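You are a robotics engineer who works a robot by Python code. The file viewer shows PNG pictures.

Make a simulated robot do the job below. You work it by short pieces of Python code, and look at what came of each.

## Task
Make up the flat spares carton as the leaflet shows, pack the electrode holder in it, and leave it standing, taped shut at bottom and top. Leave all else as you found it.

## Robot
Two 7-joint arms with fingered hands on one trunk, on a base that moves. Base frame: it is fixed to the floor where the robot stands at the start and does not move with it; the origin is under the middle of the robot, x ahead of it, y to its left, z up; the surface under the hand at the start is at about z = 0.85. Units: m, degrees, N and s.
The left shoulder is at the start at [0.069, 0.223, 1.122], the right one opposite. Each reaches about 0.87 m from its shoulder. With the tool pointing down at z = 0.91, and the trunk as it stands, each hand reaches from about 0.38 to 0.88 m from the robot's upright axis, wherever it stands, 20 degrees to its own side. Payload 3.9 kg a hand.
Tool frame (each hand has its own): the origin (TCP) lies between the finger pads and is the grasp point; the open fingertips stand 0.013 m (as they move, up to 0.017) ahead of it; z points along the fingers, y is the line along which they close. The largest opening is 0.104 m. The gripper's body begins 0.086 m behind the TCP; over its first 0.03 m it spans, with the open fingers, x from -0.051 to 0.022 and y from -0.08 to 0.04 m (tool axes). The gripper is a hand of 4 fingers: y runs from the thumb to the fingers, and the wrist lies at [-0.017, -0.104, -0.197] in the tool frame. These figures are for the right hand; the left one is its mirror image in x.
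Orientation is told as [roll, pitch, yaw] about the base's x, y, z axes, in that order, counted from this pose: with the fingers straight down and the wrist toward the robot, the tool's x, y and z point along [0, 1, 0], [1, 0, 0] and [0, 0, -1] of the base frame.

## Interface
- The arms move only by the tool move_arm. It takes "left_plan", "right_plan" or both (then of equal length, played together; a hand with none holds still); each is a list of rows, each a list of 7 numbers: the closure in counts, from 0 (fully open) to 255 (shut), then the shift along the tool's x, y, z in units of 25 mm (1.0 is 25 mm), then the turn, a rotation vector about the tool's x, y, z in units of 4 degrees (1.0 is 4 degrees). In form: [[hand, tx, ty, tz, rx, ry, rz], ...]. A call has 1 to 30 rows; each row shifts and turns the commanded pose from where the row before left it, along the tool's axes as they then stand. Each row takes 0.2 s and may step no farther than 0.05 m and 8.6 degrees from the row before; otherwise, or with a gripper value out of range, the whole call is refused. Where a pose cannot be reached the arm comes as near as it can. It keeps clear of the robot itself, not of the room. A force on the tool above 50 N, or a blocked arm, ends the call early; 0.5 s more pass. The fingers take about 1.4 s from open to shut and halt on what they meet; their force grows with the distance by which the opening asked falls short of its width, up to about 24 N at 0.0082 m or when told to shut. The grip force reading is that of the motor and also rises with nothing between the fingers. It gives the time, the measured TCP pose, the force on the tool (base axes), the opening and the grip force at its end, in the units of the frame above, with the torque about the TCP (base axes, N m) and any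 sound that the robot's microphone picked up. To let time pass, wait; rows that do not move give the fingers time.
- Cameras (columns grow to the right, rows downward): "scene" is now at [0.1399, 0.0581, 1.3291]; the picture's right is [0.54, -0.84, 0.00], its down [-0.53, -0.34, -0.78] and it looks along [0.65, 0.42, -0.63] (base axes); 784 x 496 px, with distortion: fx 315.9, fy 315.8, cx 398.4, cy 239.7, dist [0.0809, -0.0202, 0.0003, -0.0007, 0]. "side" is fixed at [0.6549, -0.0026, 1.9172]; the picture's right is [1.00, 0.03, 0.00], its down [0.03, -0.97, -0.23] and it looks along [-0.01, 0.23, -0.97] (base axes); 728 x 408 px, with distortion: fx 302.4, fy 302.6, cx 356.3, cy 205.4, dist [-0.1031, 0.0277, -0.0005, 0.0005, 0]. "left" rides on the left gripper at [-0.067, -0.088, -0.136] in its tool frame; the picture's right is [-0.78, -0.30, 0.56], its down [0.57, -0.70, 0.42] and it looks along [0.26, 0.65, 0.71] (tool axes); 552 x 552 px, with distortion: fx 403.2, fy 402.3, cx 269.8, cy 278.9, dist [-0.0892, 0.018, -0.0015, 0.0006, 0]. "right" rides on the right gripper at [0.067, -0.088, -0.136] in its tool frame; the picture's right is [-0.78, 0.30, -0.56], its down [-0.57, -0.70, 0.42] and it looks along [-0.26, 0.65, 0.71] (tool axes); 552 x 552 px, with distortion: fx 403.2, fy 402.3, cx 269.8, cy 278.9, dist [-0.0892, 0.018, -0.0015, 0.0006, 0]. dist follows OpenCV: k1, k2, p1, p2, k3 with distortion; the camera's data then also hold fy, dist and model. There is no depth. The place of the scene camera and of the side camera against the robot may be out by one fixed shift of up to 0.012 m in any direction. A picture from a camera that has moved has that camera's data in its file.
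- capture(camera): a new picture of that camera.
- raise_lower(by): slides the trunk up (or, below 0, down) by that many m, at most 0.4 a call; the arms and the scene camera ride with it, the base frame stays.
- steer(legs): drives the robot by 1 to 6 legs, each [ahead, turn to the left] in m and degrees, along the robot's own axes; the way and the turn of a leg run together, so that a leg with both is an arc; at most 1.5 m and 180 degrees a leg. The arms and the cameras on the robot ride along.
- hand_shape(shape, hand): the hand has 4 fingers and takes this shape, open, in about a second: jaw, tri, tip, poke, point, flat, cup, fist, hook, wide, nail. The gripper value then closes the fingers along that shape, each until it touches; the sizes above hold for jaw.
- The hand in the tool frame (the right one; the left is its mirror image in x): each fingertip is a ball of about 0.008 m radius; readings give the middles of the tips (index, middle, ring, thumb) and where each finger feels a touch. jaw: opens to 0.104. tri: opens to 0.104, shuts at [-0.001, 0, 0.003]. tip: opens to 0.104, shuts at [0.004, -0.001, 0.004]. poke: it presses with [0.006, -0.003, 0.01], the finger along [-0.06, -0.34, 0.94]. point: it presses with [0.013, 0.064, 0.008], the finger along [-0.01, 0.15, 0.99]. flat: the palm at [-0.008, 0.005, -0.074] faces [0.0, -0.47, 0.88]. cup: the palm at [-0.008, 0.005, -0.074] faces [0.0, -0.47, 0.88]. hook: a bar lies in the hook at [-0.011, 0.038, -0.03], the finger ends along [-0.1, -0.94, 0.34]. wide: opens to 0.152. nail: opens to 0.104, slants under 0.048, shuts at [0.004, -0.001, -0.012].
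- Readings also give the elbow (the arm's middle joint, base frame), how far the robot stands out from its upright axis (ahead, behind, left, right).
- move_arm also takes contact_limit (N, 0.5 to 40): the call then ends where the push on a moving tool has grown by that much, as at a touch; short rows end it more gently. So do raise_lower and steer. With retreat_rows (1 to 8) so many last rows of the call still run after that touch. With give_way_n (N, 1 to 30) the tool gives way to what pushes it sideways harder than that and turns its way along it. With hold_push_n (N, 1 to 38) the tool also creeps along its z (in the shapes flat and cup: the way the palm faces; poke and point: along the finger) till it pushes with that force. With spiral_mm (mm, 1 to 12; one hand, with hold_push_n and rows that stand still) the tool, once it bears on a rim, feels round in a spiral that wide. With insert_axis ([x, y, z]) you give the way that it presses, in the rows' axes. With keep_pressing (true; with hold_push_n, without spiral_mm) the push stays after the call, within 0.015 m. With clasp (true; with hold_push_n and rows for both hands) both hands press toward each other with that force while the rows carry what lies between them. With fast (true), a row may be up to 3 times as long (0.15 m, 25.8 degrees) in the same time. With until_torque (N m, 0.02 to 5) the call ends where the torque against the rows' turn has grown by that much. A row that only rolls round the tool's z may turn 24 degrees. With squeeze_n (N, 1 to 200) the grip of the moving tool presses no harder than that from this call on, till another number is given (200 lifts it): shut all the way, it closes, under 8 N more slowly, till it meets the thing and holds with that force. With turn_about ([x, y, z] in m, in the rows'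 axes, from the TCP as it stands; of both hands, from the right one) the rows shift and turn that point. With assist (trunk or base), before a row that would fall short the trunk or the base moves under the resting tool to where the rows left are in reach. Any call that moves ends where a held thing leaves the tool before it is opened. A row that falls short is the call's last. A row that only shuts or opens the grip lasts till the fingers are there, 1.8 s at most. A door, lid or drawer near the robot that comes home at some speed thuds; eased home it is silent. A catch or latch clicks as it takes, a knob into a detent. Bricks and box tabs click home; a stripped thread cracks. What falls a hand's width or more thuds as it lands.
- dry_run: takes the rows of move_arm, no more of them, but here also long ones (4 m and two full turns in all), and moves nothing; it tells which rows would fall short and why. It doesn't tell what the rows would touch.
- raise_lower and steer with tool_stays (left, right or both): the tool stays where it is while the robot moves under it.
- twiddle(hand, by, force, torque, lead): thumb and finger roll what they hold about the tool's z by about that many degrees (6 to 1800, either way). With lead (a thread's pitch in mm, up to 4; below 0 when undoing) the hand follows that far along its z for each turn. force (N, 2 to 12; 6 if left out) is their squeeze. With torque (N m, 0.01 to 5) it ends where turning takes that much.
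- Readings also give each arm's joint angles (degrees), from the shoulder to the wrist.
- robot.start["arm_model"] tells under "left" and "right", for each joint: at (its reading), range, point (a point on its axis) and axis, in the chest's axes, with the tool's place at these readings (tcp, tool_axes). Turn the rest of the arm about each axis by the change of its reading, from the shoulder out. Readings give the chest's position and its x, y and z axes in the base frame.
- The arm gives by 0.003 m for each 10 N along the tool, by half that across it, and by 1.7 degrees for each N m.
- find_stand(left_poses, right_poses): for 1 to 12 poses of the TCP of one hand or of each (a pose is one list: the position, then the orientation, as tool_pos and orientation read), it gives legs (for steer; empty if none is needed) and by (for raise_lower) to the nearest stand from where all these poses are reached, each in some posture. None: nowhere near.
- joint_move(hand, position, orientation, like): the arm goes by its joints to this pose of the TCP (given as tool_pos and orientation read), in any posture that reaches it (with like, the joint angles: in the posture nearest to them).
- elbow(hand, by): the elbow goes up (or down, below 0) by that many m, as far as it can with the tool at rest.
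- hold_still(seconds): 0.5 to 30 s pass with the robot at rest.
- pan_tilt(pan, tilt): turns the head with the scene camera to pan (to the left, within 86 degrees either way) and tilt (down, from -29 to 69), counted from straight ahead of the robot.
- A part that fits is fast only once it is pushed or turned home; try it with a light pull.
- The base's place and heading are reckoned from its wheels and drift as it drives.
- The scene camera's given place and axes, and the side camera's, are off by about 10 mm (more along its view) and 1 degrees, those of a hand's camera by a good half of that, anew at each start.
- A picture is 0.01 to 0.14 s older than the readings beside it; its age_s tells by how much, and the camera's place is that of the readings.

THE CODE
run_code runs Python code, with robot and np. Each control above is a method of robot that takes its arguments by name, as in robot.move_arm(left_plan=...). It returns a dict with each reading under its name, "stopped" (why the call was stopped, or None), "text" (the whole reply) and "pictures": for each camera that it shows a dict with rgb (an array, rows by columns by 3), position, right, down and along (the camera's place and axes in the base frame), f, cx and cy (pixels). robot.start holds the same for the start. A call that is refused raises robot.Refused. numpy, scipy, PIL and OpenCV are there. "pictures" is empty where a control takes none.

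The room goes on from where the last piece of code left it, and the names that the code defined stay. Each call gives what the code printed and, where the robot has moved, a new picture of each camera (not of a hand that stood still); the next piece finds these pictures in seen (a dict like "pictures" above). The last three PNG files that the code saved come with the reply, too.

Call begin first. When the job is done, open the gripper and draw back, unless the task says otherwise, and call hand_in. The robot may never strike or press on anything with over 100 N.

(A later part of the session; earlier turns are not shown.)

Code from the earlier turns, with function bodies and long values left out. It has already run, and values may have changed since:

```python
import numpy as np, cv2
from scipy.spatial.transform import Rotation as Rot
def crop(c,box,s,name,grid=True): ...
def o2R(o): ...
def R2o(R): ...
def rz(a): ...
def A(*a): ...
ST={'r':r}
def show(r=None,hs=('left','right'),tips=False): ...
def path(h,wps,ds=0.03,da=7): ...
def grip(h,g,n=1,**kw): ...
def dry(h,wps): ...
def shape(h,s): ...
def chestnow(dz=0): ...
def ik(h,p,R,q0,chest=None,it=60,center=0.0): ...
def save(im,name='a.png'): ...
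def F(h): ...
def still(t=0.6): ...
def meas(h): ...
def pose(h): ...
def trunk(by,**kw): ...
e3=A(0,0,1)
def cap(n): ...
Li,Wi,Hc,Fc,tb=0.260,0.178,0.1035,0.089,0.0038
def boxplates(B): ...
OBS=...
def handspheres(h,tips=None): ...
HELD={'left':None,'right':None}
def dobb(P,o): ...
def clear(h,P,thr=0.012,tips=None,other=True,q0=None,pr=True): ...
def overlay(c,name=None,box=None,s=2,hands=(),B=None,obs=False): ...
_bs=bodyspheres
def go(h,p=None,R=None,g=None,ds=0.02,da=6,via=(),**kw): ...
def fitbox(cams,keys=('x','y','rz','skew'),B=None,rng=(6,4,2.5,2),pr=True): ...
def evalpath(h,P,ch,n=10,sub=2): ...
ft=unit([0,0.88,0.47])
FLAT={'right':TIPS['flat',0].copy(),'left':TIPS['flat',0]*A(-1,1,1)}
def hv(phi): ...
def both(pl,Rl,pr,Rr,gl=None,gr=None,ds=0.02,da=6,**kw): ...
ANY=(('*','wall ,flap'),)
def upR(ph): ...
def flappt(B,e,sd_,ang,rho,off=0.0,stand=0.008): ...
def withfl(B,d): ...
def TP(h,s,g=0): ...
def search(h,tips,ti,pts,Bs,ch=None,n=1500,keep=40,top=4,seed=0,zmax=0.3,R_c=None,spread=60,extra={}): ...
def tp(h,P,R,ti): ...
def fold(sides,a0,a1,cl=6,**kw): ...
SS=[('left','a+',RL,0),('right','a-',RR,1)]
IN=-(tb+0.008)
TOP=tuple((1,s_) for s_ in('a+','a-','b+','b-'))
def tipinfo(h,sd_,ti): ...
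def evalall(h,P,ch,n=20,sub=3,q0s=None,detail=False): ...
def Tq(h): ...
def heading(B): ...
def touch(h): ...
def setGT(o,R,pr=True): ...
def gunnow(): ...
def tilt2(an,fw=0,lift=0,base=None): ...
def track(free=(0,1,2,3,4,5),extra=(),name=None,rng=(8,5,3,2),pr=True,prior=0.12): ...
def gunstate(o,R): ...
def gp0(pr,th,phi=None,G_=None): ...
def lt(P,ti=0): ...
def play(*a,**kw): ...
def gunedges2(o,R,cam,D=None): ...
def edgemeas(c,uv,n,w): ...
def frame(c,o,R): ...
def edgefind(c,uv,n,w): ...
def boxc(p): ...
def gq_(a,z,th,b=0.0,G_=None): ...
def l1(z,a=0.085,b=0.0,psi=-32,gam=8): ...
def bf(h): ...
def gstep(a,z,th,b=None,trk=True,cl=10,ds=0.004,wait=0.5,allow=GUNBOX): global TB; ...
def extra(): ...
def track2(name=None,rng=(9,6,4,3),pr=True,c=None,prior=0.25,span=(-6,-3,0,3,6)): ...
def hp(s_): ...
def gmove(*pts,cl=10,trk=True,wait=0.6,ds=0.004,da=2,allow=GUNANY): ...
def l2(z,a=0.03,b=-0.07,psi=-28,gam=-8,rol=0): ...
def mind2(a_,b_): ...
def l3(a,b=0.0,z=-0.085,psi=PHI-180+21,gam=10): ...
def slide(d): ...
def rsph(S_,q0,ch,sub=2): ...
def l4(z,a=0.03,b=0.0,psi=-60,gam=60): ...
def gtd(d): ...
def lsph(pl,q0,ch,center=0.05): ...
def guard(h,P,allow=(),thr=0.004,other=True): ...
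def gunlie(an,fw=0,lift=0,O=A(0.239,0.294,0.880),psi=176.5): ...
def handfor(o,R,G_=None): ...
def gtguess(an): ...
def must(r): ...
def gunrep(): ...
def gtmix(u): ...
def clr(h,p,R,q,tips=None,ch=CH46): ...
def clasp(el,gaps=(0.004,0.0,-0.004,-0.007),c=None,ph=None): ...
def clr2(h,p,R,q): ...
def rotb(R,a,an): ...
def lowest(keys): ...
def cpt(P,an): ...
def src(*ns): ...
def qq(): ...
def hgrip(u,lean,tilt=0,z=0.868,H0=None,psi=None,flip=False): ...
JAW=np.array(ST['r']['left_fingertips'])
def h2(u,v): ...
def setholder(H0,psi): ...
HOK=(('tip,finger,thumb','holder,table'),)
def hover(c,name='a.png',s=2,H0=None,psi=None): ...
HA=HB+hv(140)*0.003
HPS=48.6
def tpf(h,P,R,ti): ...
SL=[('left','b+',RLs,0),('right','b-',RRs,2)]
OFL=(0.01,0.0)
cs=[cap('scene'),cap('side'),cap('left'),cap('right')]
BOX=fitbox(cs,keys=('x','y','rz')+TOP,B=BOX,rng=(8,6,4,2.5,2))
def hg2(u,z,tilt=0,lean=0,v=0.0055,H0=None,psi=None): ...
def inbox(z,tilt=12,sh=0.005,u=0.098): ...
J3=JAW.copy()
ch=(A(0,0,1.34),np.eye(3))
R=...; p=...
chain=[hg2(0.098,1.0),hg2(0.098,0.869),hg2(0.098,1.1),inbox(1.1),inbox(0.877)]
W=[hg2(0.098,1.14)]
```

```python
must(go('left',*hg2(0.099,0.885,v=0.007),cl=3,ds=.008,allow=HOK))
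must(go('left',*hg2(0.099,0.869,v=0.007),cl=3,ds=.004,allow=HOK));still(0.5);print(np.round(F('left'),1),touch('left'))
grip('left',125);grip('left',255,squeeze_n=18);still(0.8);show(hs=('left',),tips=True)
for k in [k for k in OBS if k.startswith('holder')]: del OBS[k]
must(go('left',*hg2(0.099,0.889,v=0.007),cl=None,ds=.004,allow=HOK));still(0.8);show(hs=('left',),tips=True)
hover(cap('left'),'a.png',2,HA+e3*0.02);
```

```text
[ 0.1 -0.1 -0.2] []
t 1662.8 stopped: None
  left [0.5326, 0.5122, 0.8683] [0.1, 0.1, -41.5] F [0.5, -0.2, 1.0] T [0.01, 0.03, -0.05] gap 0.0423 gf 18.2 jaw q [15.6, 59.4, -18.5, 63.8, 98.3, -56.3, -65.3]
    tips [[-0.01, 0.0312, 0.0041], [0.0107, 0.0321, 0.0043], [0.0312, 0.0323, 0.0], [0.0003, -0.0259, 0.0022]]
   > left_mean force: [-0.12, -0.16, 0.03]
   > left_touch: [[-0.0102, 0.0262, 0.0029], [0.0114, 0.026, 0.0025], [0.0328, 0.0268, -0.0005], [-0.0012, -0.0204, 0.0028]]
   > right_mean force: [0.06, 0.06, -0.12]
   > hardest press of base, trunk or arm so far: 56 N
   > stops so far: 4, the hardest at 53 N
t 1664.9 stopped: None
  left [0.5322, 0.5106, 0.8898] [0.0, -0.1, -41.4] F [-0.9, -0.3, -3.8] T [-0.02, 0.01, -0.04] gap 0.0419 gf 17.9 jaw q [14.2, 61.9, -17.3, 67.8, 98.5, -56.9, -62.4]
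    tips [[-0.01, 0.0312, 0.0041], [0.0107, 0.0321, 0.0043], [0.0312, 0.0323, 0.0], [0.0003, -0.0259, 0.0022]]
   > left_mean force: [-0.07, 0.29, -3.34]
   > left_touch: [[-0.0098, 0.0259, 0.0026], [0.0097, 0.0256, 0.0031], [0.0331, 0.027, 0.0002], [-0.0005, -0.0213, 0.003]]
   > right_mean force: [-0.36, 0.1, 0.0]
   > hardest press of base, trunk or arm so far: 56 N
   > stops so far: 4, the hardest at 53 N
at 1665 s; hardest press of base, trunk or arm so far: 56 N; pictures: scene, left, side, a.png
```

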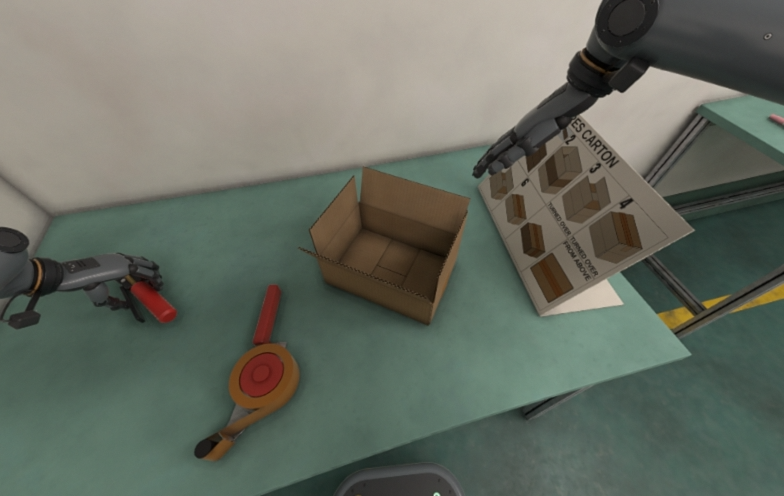

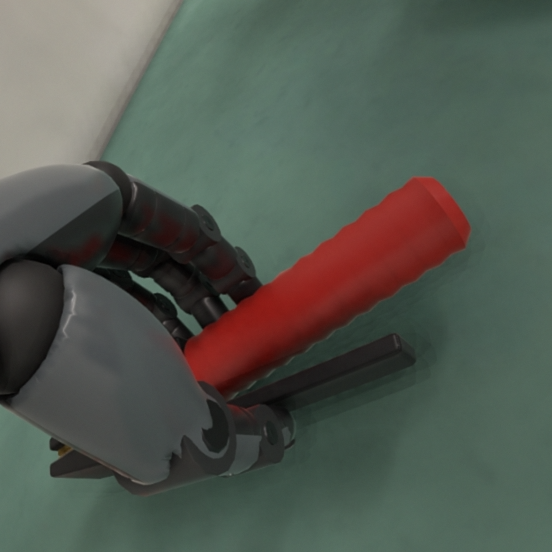

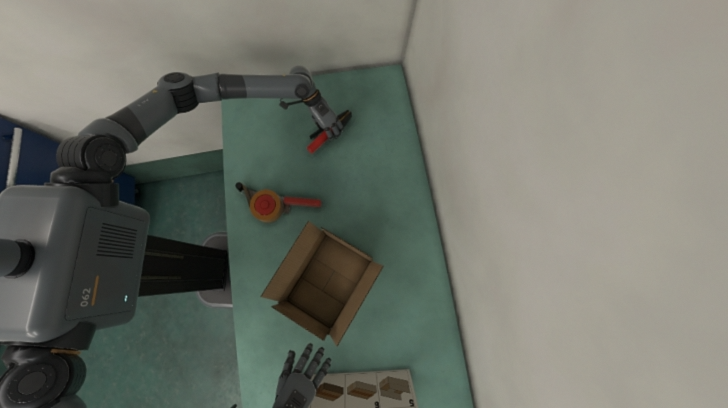

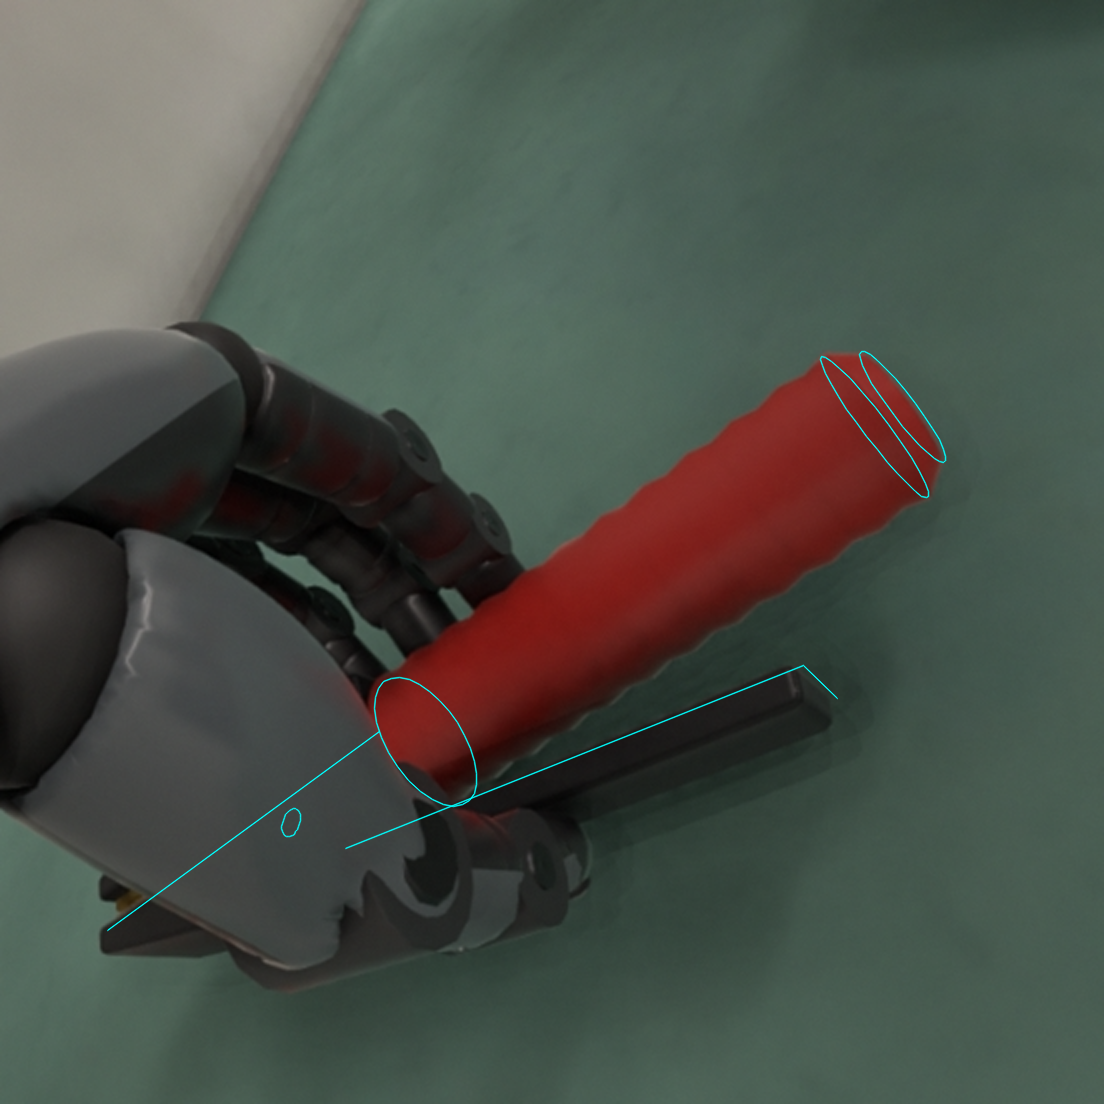

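```python
p,R=meas('left');R_=rz(HPS)
Ls=[(u,0,0,0.016) for u in np.arange(0.014,0.16,0.02)]+[(0.18,0,0,0.016),(0.21,0,0,0.013)]+[(0.045,0.036,0,0.009),(0.075,0.030,0,0.009)]
Pw=np.array([HA+e3*0.02+R_@A(*x[:3]) for x in Ls]);HELD['left']=(['load']*len(Ls),(Pw-p)@R,np.array([x[3] for x in Ls]))
def inbox(z,tilt=14,sh=0.004,u=0.099):
    ps=heading(BOX);return hg2(u,z,tilt,0,0.007,BOX['c']-hv(ps)*0.111-BOX['R'][:,1]*sh,ps)
W=[hg2(0.099,1.0,v=0.007),hg2(0.099,1.10,6,v=0.007,H0=HA+A(0.02,-0.1,0)),inbox(1.10)]
print(dry('left',W).split('\n')[0]);clear('left',path('left',W+[inbox(0.88)],.02,6))
must(go('left',*W[-1],via=W[:-1],cl=None,ds=.014,da=3));still(0.8);print(qq(),np.round(F('left'),1),ST['r']['left_finger_gap'])
cs=[cap('scene'),cap('side'),cap('left'),cap('right')]
BOX=fitbox(cs,keys=('x','y','rz')+TOP,B=BOX,rng=(4,2.5,2))
```

```text
every row is in reach
clear left n 48 margin 26 err 0.000 q [ 55.  27. -80.  84.  44. -56.  49.] {('tip', 'table'): (0.01, 47), ('load', 'table'): (0.009, 47), ('load', 'flap-1 a+'): (0.002, 47), ('load', 'flap-1 a-'): (0.003, 47), ('load', 'flap-1 b+'): (0.006, 47), ('tip', 'flap-1 b-'): (0.006, 47), ('load', 'flap-1 b-'): (0.005, 47)}
[[60, 32, -55, 103, 53, -87, 44], [64, 82, -53, 113, 104, -81, -8]] [ 0.  -0.1 -3.2] 0.0417
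box c [ 0.5515 -0.1255  0.904 ] skew 0.0 a [0.635 0.772 0.   ] c [0. 0. 1.] n [234, 175, 63, 164] med 0.47 {(1, 'a+'): np.float64(3.6), (1, 'a-'): np.float64(-2.6), (1, 'b+'): np.float64(-25.9), (1, 'b-'): np.float64(-22.6)}
at 1677 s; hardest press of base, trunk or arm so far: 56 N; pictures: scene, left, side
```

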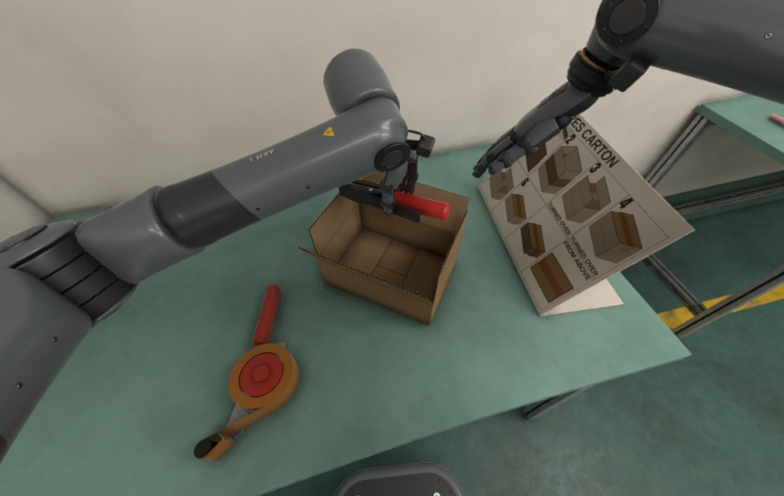

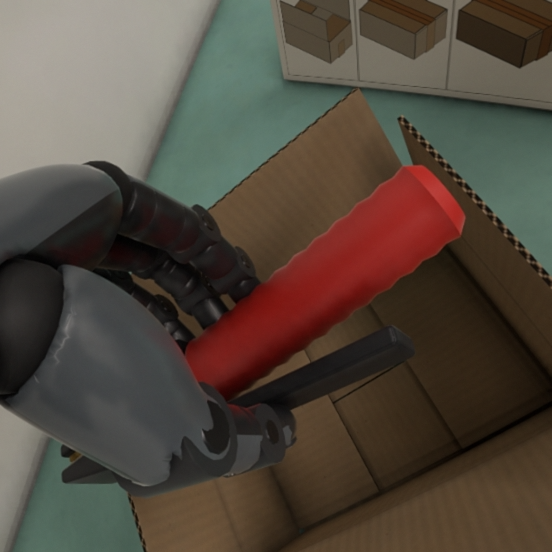

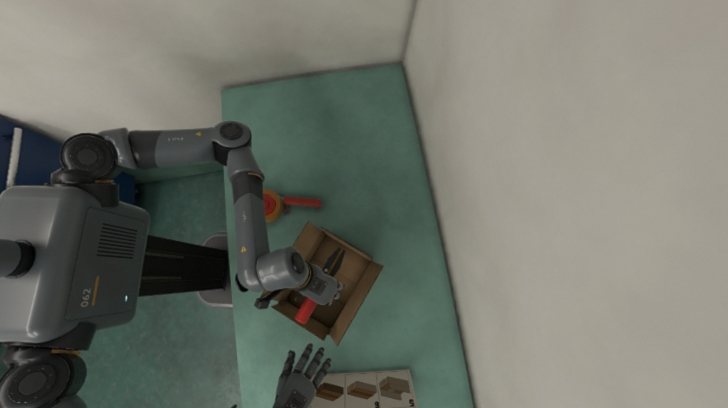

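```python
LOADOK=(('load,tip,finger','flap-1,table'),)
ims=[]
for z in (1.02,0.95,0.905):
    must(go('left',*inbox(z),cl=2.5,ds=.008,allow=LOADOK));still(0.5);print(z,np.round(F('left'),1),qq()[0])
    ims.append(cap('right')['rgb'][:330,:450])
save(cv2.resize(np.hstack(ims),None,fx=1.2,fy=1.2))
```

```text
1.02 [ 0.  -0.2 -3.4] [55, 30, -61, 99, 47, -78, 43]
0.95 [-0.2  0.2 -3. ] [51, 28, -65, 93, 42, -71, 42]
0.905 [ 0.   0.2 -3.2] [49, 26, -68, 87, 39, -66, 42]
at 1688 s; hardest press of base, trunk or arm so far: 56 N; pictures: scene, left, side, a.png
```

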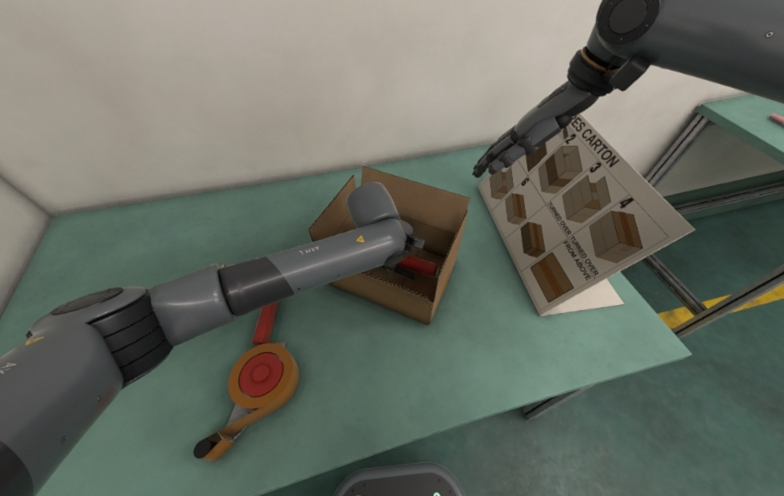

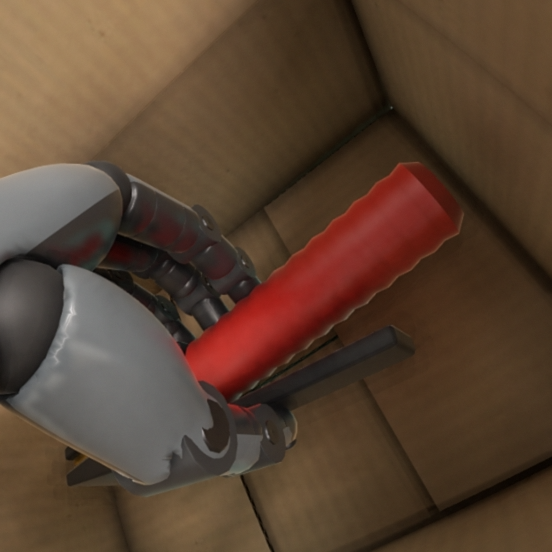

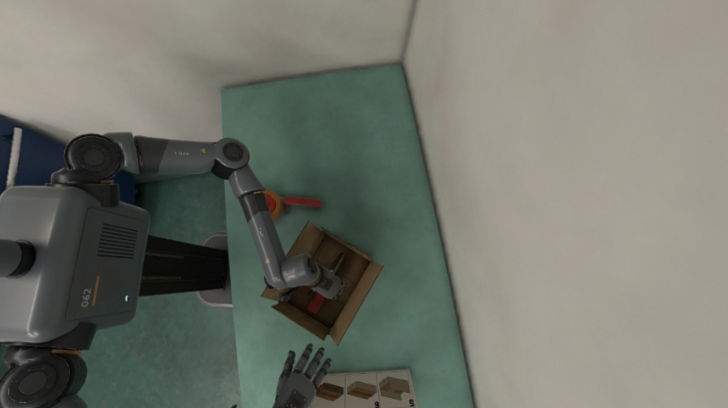

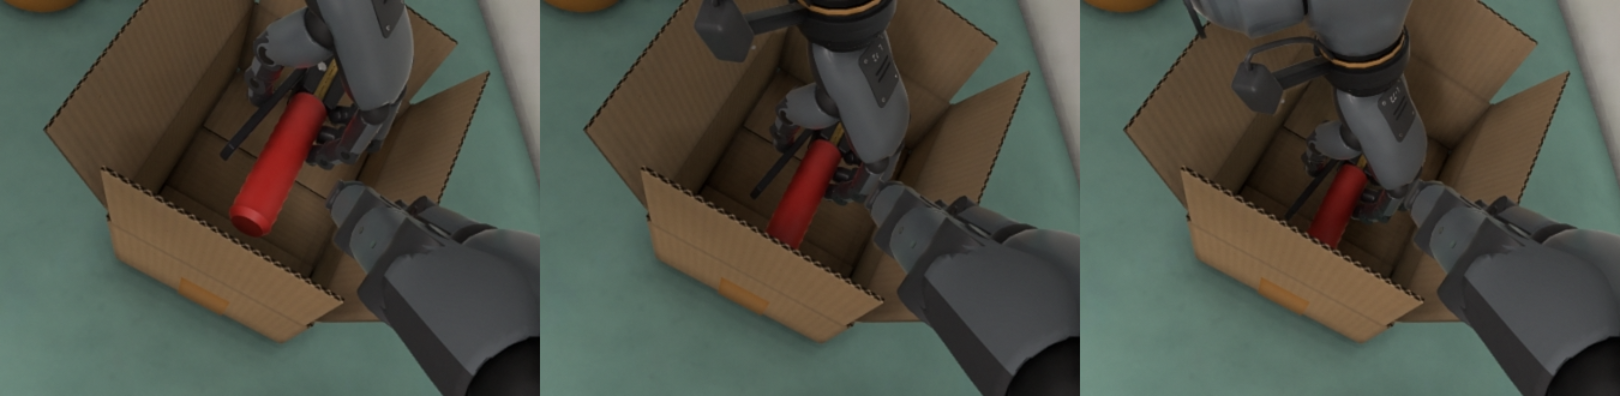

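```python
for z in (0.893,0.888,0.884,0.881,0.879,0.877,0.875):
    must(go('left',*inbox(z),cl=6,ds=.004,allow=LOADOK));still(0.5);print(z,np.round(F('left'),1),np.round(Tq('left'),2))
    if F('left')[2]>-0.3: break
print(touch('left'))
```

```text
0.893 [ 0.  -0.3 -2.7] [-0.06  0.04  0.03]
0.888 [-0.1 -0.1 -3.4] [-0.03  0.03  0.02]
0.884 [-0.  -0.2 -2.2] [-0.01  0.02  0.01]
0.881 [-0.4  0.2 -2.1] [ 0.06 -0.03  0.03]
0.879 [-0.4  0.1 -1.8] [ 0.07 -0.03  0.02]
0.877 [-0.2  0.1 -1. ] [ 0.08 -0.09  0.  ]
0.875 [-1.   0.6  2.9] [ 0.06 -0.09  0.05]
['left_touch: [[-0.0096, 0.0252, 0.0034], [0.0106, 0.0251, 0.0031], [0.0327, 0.0258, 0.0008], [-0.0012, -0.0211, 0.0009]]']
at 1697 s; hardest press of base, trunk or arm so far: 56 N; pictures: scene, left, side
```

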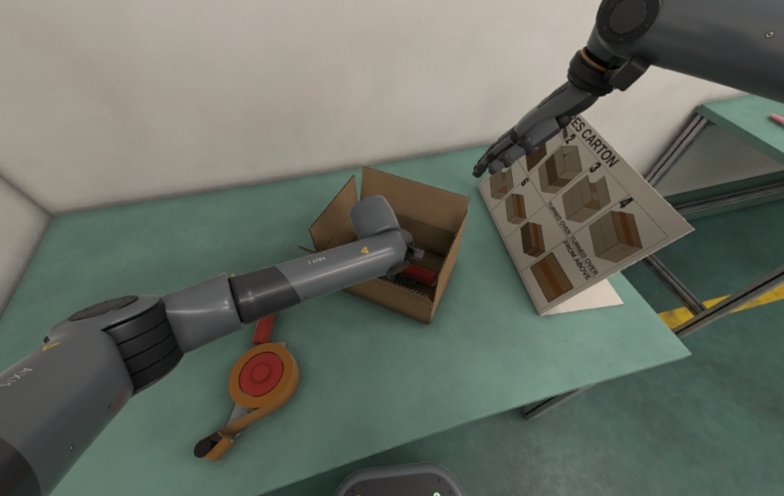

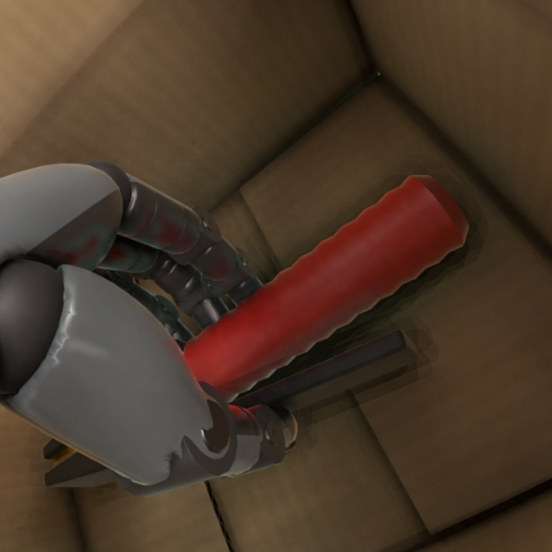

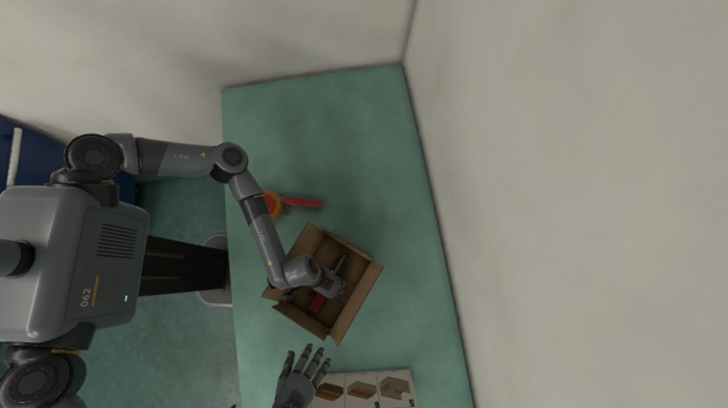

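```python
must(go('left',*inbox(0.8762),cl=None,ds=.002,allow=LOADOK))
for g in (170,145,125,105): grip('left',g)
still(0.5);HELD['left']=None;print(np.round(F('left'),1),touch('left'),ST['r']['left_finger_gap'],extra())
must(go('left',*inbox(0.91),cl=2.5,ds=.006,allow=LOADOK))
must(go('left',*inbox(1.11),cl=3,ds=.012));still(0.5);print(extra())
p,R=pose('left');must(go('left',p+A(0.02,0.16,0.04),R,cl=None));still(0.5)
cs=[cap('scene'),cap('side'),cap('right')]
BOX=fitbox(cs,keys=('x','y','rz')+TOP,B=BOX,rng=(4,2.5,2));crop(cs[1],(250,210,400,360),6,'a.png')
```

```text
[-0.  -0.4  0.1] [] 0.0613 []
[]
box c [ 0.5517 -0.1252  0.904 ] skew 0.0 a [0.637 0.771 0.   ] c [0. 0. 1.] n [257, 255, 187] med 0.47 {(1, 'a+'): np.float64(3.3), (1, 'a-'): np.float64(-2.7), (1, 'b+'): np.float64(-25.7), (1, 'b-'): np.float64(-22.5)}
at 1715 s; hardest press of base, trunk or arm so far: 56 N; pictures: scene, left, side, a.png
```

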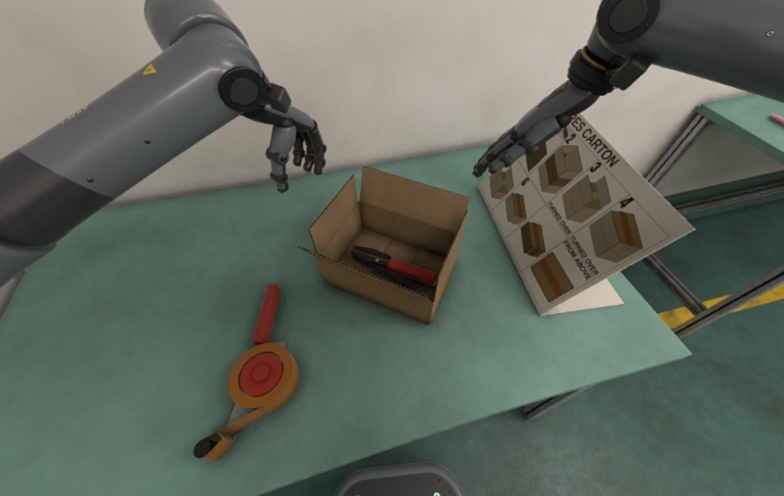

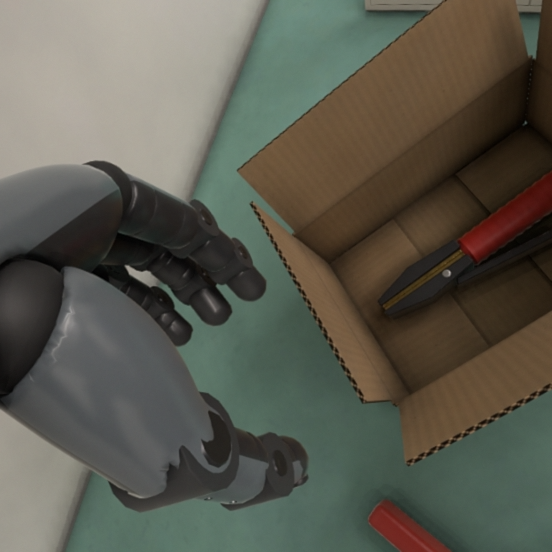

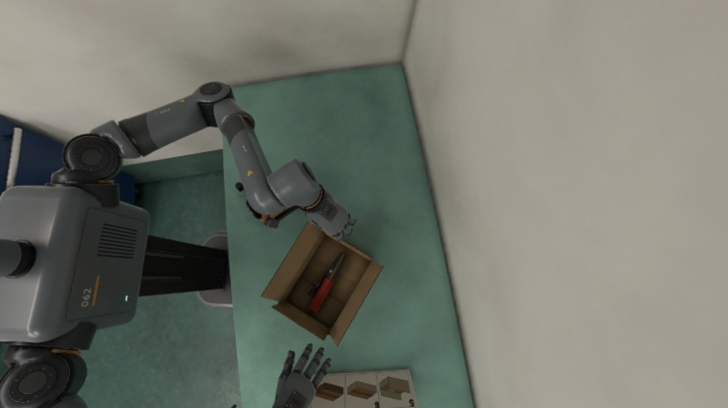

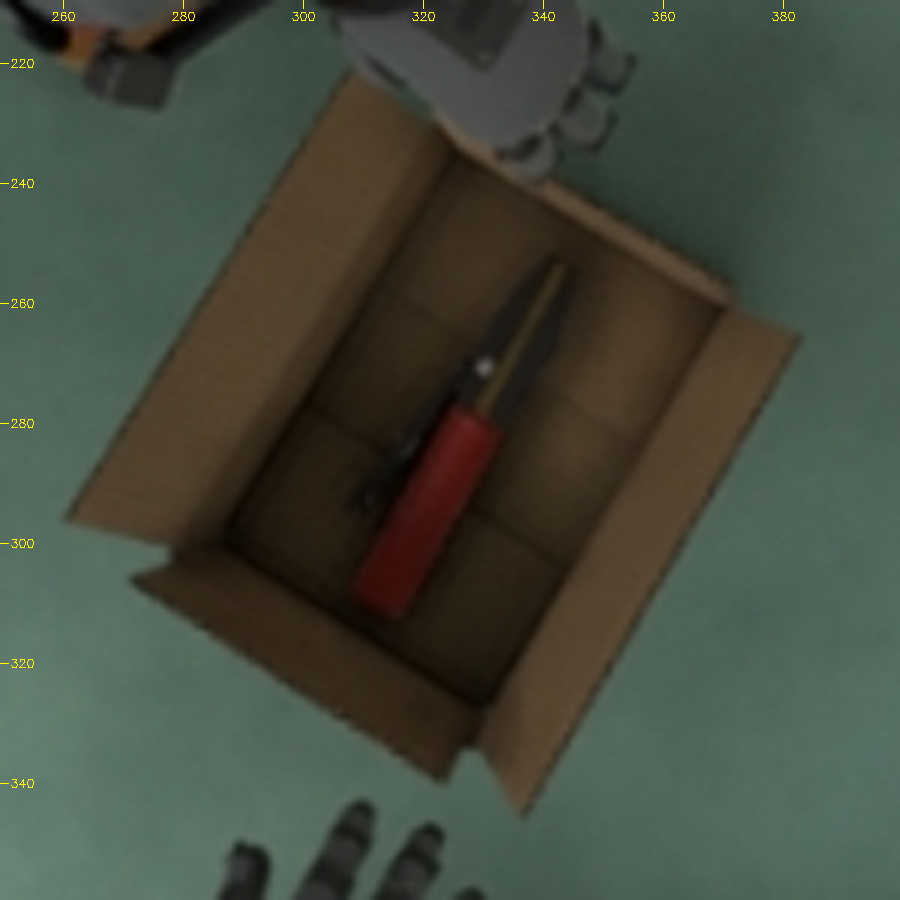

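```python
trunk(1.42-chestnow()[0][2]);shape('left','flat');still(0.5)
RLa,RRa=SS[0][2],SS[1][2];OF=(0.012,-0.012)
for h,sd2,R_,ti,off in (('left','a+',RLa,0,OF[0]),('right','a-',RRa,1,OF[1])):
    Pp=[pose(h),tp(h,flappt(BOX,1,sd2,0,0.068,off=off,stand=0.025)+e3*0.07,R_,ti)]+[tp(h,flappt(BOX,1,sd2,x,0.068,off=off),R_,ti) for x in (0,45,90,131)]
    evalall(h,Pp,chestnow(),q0s=[np.array(ST['r'][h+'_joint angles'],float)])
    for x in (0,30,60,90,131):
        B=withfl(BOX,{(1,sd2):x});p,R=tp(h,flappt(BOX,1,sd2,x,0.068,off=off),R_,ti);nm,S,r_=_bs(h,p,R,None,FLAT[h])
        print(h,x,{k:(round(float((dobb(S,o)-r_).min()),3),nm[(dobb(S,o)-r_).argmin()]) for k,o in {**OBS,**boxplates(B)}.items() if (dobb(S,o)-r_).min()<0.015})
pl=tp('left',flappt(BOX,1,'a+',3,0.068,off=OF[0],stand=0.022),RLa,0)
pr=tp('right',flappt(BOX,1,'a-',-3,0.068,off=OF[1],stand=0.022),RRa,1)
must(both(pl[0]+e3*0.07,RLa,pr[0]+e3*0.07,RRa,cl=None))
must(both(*pl,*pr,cl=3,ds=.01));still(0.5);print(qq())
```

```text
[ 53.  52. -40. 110.  66. -88.  29.] [24, 26, 32, 34, 42] [ 27.  35. -70.  95.   3. -67.  59.]
left 0 {'flap+1 a+': (-0.007, 'finger')}
left 30 {'flap+1 a+': (0.001, 'tip')}
left 60 {'flap+1 a+': (0.001, 'tip')}
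left 90 {'flap+1 a+': (0.002, 'tip'), 'flap+1 b+': (-0.007, 'thumb')}
left 131 {'wall a+': (-0.003, 'tip'), 'flap+1 a+': (-0.005, 'finger'), 'wall b+': (0.002, 'thumb'), 'flap+1 b+': (-0.019, 'palm')}
[ 64.  82. -54. 113. 104. -81.  -8.] [13, 15, 22, 29, 37] [ 39.  55. -69. 103.  63. -58.   3.]
right 0 {'flap+1 a-': (0.0, 'tip')}
right 30 {'flap+1 a-': (-0.0, 'tip')}
right 60 {'flap+1 a-': (0.0, 'tip')}
right 90 {'flap+1 a-': (0.001, 'tip')}
right 131 {'flap+1 a-': (0.002, 'tip')}
Traceback (most recent call last):
  File "code48", line 5, in run2
    guard('left',PL,allow,other=False);guard('right',PR,allow,other=False)
    ~~~~~^^^^^^^^^^^^^^^^^^^^^^^^^^^^^
  File "code173", line 6, in guard
    _guard2(h,P,tuple(allow)+ok,thr,other)
    ~~~~~~~^^^^^^^^^^^^^^^^^^^^^^^^^^^^^^^
  File "code127", line 10, in guard
    _guard(h,P,allow,thr,other)
    ~~~~~~^^^^^^^^^^^^^^^^^^^^^
  File "code40", line 14, in guard
    if bad: raise Unsafe(str((h,len(P),bad)))
            ^^^^^^^^^^^^^^^^^^^^^^^^^^^^^^^^^
Unsafe: ('left', 7, {('tip', 'flap+1 a+'): (0.0, 6)})
at 1721 s; hardest press of base, trunk or arm so far: 56 N; pictures: scene, right, left, side
```

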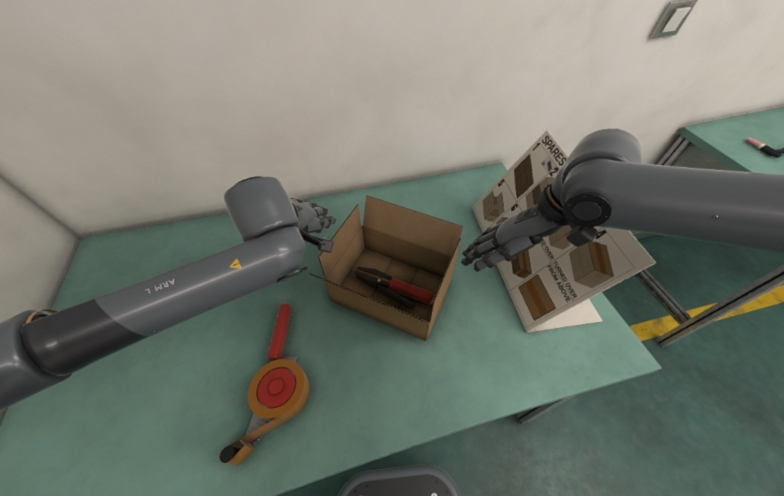

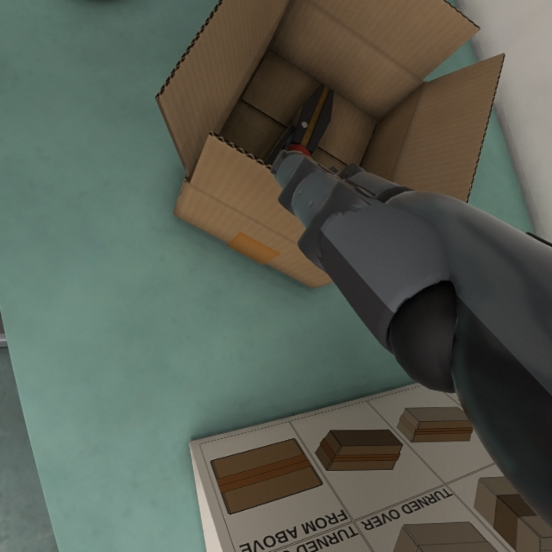

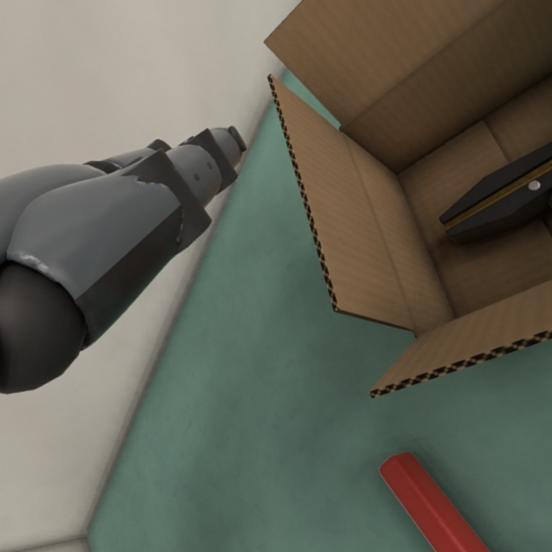

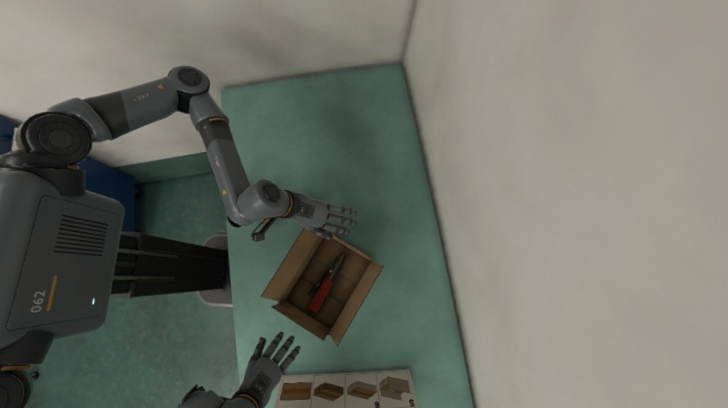

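```python
angs=(0,30,60,90,115,131)
mid={'mid':(BOX['c']+e3*(Hc/2+0.26),BOX['R'],A(0.0005,0.3,0.2))}
SR2={}
for ti in (0,1,2):
    SR2[ti]=search('left',FLAT['left'],ti,[flappt(BOX,1,'a+',x,0.068,off=0.0) for x in angs],[withfl(BOX,{(1,'a+'):x,(1,'a-'):x}) for x in angs],n=2500,keep=12,top=3,extra=mid,R_c=o2R([20,20,-70]),spread=70)
```

```text
left cands 0
left cands 0
left cands 0
at 1721 s; hardest press of base, trunk or arm so far: 56 N; pictures: none, as the robot has not moved
```

```python
print(TP('left','poke'))
def search2(h,tips,ti,pts,Bs,R_c,n=2500,spread=70,top=4,extra={},dmax=0.60,seed=0,ch=None):
    ch=ch or chestnow();rs=np.array([Rot.from_rotvec(v).as_matrix()@R_c for v in np.random.RandomState(seed).normal(size=(n,3))*np.radians(spread)/2])
    nm,S,r_=handspheres(h,tips);nm=np.array(nm);dd=np.linalg.norm(S-tips[ti],axis=1);con=dd<0.001;near=dd<0.036
    need=np.where(con,-9,np.where(near,-0.002,np.where((nm=='finger')|(nm=='tip')|(nm=='thumb'),0.003,0.012)))
    sh=ch[0]+A(0.069,0.223 if h=='left' else -0.223,0);wi=list(nm).index('wrist')
    Q=np.einsum('nij,kj->nki',rs,S-tips[ti]);M=np.full(n,9.);who=np.array(['']*n,object)
    for p,B in zip(pts,Bs):
        d=np.linalg.norm(p+Q[:,wi]-sh,axis=1);M[(d>dmax)|(d<0.3)]=-1
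        for k,o in {**OBS,**extra,**boxplates(B)}.items():
            if 'flap-1' in k: continue
            D=dobb((p+Q).reshape(-1,3),o).reshape(n,-1)-r_-need;m=D.min(1);u=m<M;who[u]=[k+'/'+x for x in nm[D.argmin(1)[u]]];M=np.minimum(M,m)
    out=[]
    for i in np.argsort(-M)[:top]:
        R=rs[i];ev=evalpath(h,[(p-R@tips[ti],R) for p in (pts[0],pts[len(pts)//2],pts[-1])],ch,n=6,sub=1);out.append((M[i],R,ev))
        print('  ',round(M[i],4),who[i],np.round(R2o(R)),'f',np.round(R@ft,2),ev)
    return out
for s_,ti in (('flat',0),('flat',1),('flat',2),('poke',0)):
    print(s_,ti);SR2[s_,ti]=search2('left',TP('left',s_),ti,[flappt(BOX,1,'a+',x,0.070) for x in angs],[withfl(BOX,{(1,'a+'):x,(1,'a-'):x}) for x in angs],o2R([20,10,-70]),extra=mid,top=3)
```

```text
[[-0.0069  0.0003  0.0029]
 [ 0.0115 -0.0032 -0.0464]
 [ 0.0297 -0.006  -0.0545]
 [-0.0067 -0.0027 -0.0394]]
flat 0
   -0.0004 flap+1 a+/tip [ 16.  14. -92.] f [ 0.1  -0.75 -0.66] (54, [46, 41, -47, 76, 75, -65, -69], [42, 32, -55, 70, 67, -53, -66], 0.35, 0.59)
   -0.0006 flap+1 a+/finger [ 25.  10. -82.] f [ 0.32 -0.76 -0.57] (57, [44, 52, -56, 70, -89, 43, 100], [43, 42, -67, 63, -93, 29, 104], 0.39, 0.53)
   -0.0014 flap+1 a+/finger [ 19.  20. -87.] f [ 0.19 -0.67 -0.71] (56, [46, 45, -51, 84, 66, -62, -57], [41, 35, -60, 78, 55, -52, -50], 0.36, 0.56)
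flat 1
   0.0006 flap+1 a+/finger [  13.   38. -119.] f [-0.11 -0.41 -0.91] (47, [62, 42, -67, 78, 72, -72, -79], [57, 31, -75, 72, 63, -63, -72], 0.32, 0.59)
   -0.0002 flap+1 a+/tip [  10.   41. -122.] f [-0.12 -0.35 -0.93] (45, [65, 41, -70, 76, 72, -74, -79], [59, 29, -77, 70, 64, -65, -72], 0.31, 0.6)
   -0.0011 flap+1 a+/finger [  17.   18. -104.] f [-0.03 -0.71 -0.71] (54, [48, 44, -49, 78, 78, -67, -80], [43, 35, -58, 73, 70, -55, -75], 0.36, 0.58)
flat 2
   -0.0011 flap+1 a+/finger [-43.  29. -38.] f [ 0.28 -0.63 -0.73] (47, [46, 45, -46, 81, 98, -77, 17], [41, 35, -53, 76, 90, -66, 17], 0.36, 0.57)
   -0.0015 flap+1 a+/finger [-45.  35. -34.] f [ 0.26 -0.58 -0.78] (45, [48, 44, -48, 79, 99, -78, 26], [43, 34, -54, 74, 91, -67, 25], 0.35, 0.58)
   -0.0016 flap+1 a+/finger [-24.  28. -63.] f [ 0.09 -0.6  -0.8 ] (42, [59, 45, -63, 77, 96, -80, -12], [53, 34, -69, 72, 88, -70, -10], 0.34, 0.59)
poke 0
   -0.0071 flap+1 a+/finger [  37.    5. -124.] f [-0.24 -0.86 -0.44] (47, [37, 34, -34, 79, 87, -66, -115], [34, 25, -44, 70, 84, -53, -119], 0.33, 0.56)
   -0.0082 flap+1 a+/finger [  0.   6. -62.] f [ 0.39 -0.73 -0.56] (46, [46, 35, -48, 77, 69, -61, -25], [42, 24, -57, 67, 61, -48, -22], 0.31, 0.58)
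   -0.009 flap+1 a+/finger [  3.   2. -58.] f [ 0.48 -0.72 -0.51] (48, [41, 36, -46, 83, 62, -56, -20], [38, 26, -56, 73, 53, -44, -16], 0.32, 0.55)
at 1721 s; hardest press of base, trunk or arm so far: 56 N; pictures: none, as the robot has not moved
```

```python
RLa=o2R([13,36,-117]);SS2=[('left','a+',RLa,1),('right','a-',RRa,1)];OF=(0.0,0.0)
pl=tp('left',flappt(BOX,1,'a+',3,0.070,off=OF[0],stand=0.022),RLa,1)
pr=tp('right',flappt(BOX,1,'a-',-3,0.070,off=OF[1],stand=0.022),RRa,1)
p,R=pose('left');W=[(p+A(0,0.02,0.04),R),(pl[0]+e3*0.09,RLa)];print(dry('left',W).split('\n')[0]);clear('left',path('left',W,.02,6))
must(go('left',*W[1],via=W[:1],cl=None))
must(go('right',pr[0]+e3*0.07,RRa,cl=None))
must(both(*pl,*pr,cl=3,ds=.01));still(0.5);print(qq())
for a0_,a1_ in ((-4,10),(10,22),(22,36),(36,50)):
    if fold(SS2,a0_,a1_,rho=0.070,offs=OF,cl=8)['stopped']: break
print(touch('left'),touch('right'))
```

```text
every row is in reach
clear left n 21 margin 21 err 0.000 q [ 72.  49. -68.  82.  83. -76. -78.] {}
[[62, 43, -66, 76, 74, -72, -81], [43, 83, -68, 127, 76, -56, 3]]
10 F [array([ 1.9, -0.3,  0.5]), array([-2.1,  0.6,  0.1])] None
22 F [array([ 4.1, -0.4, -0.1]), array([-3.6, -0.3,  0. ])] None
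36 F [array([3.9, 0.1, 1.1]), array([-3.1, -0.1,  1.2])] None
50 F [array([3.2, 0.4, 1.7]), array([-2.6, -0. ,  2.4])] None
['left_touch: [-, [0.0073, 0.1157, -0.0193], -, -]'] ['right_touch: [-, [-0.0071, 0.1129, -0.0156], -, -]']
at 1740 s; hardest press of base, trunk or arm so far: 56 N; pictures: scene, right, left, side
```

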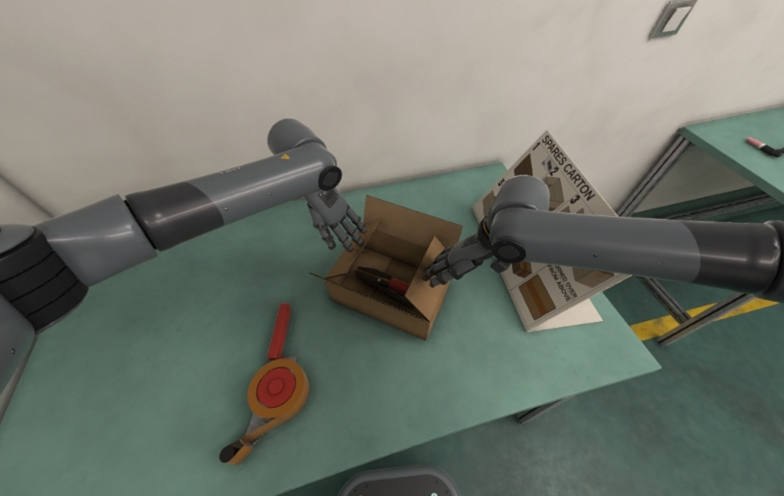

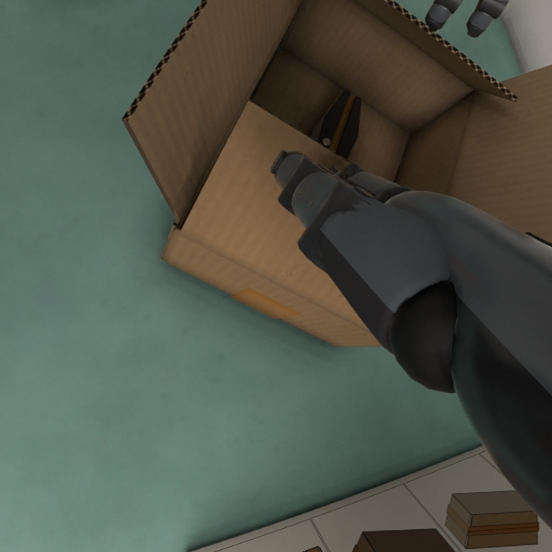

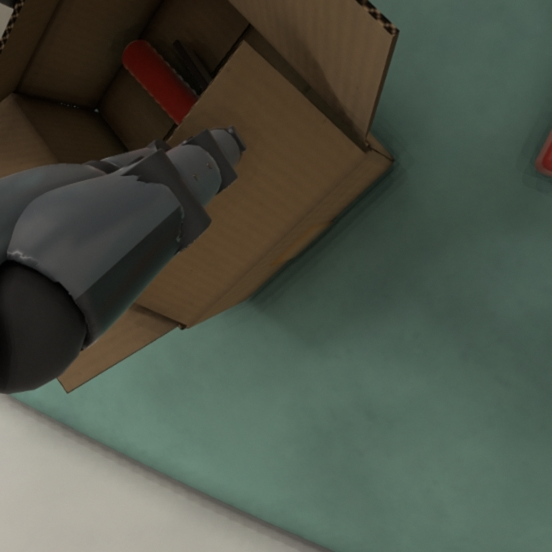

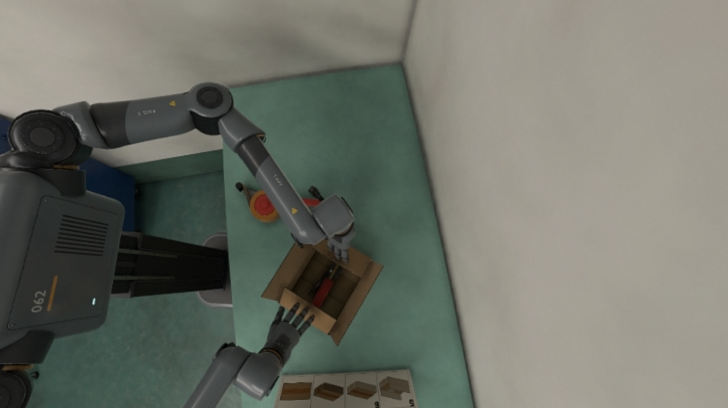

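```python
for a0_,a1_ in ((50,70),(70,90),(90,110),(110,127)):
    must(fold(SS2,a0_,a1_,rho=0.070,offs=OF,cl=8))
print(tipinfo('left','a+',1),tipinfo('right','a-',1))
for a0_,a1_ in ((127,110),(110,95),(95,82),(82,65)):
    must(fold(SS2,a0_,a1_,rho=0.070,offs=OF,cl=8))
BOX['fl'][1,'a+']=BOX['fl'][1,'a-']=88
cs=[cap('scene'),cap('side'),cap('right'),cap('left')]
B=fitbox(cs,keys=('x','y','rz')+TOP,B=BOX,rng=(8,6,4,2.5,2));save(np.hstack([overlay(cs[2],s=1,B=B),overlay(cs[3],s=1,B=B)]))
```

```text
70 F [array([ 1.6, -0.9,  2.6]), array([-1.4, -0. ,  2.7])] None
90 F [array([1.6, 0.4, 2.2]), array([-0.6, -0.3,  2.3])] None
110 F [array([0.7, 0. , 2.5]), array([0.3, 0.2, 2.4])] None
127 F [array([-2.1, -0.1,  2.3]), array([ 2.3, -0.7,  3. ])] None
(np.float64(-0.001691306558960046), np.float64(0.0709694228799613), np.float64(115.18949763343826)) (np.float64(0.0014487020932076001), np.float64(0.07147044521250709), np.float64(118.0052282104967))
110 F [array([0.5, 0.7, 1.7]), array([ 0.9, -0.2,  1.4])] None
95 F [array([ 0.2, -0. ,  0.8]), array([-0.2, -0.1,  0.5])] None
82 F [array([ 0. ,  0. , -0.3]), array([ 0.3,  0.2, -0.1])] None
65 F [array([-0.1,  0. ,  0.1]), array([ 0. , -0.2,  0.1])] None
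box c [ 0.5514 -0.1252  0.904 ] skew 0.0 a [0.636 0.772 0.   ] c [0. 0. 1.] n [203, 173, 101, 57] med 0.55 {(1, 'a+'): np.float64(82.4), (1, 'a-'): np.float64(83.9), (1, 'b+'): np.float64(-23.6), (1, 'b-'): np.float64(-22.5)}
at 1759 s; hardest press of base, trunk or arm so far: 56 N; pictures: scene, right, left, side, a.png
```

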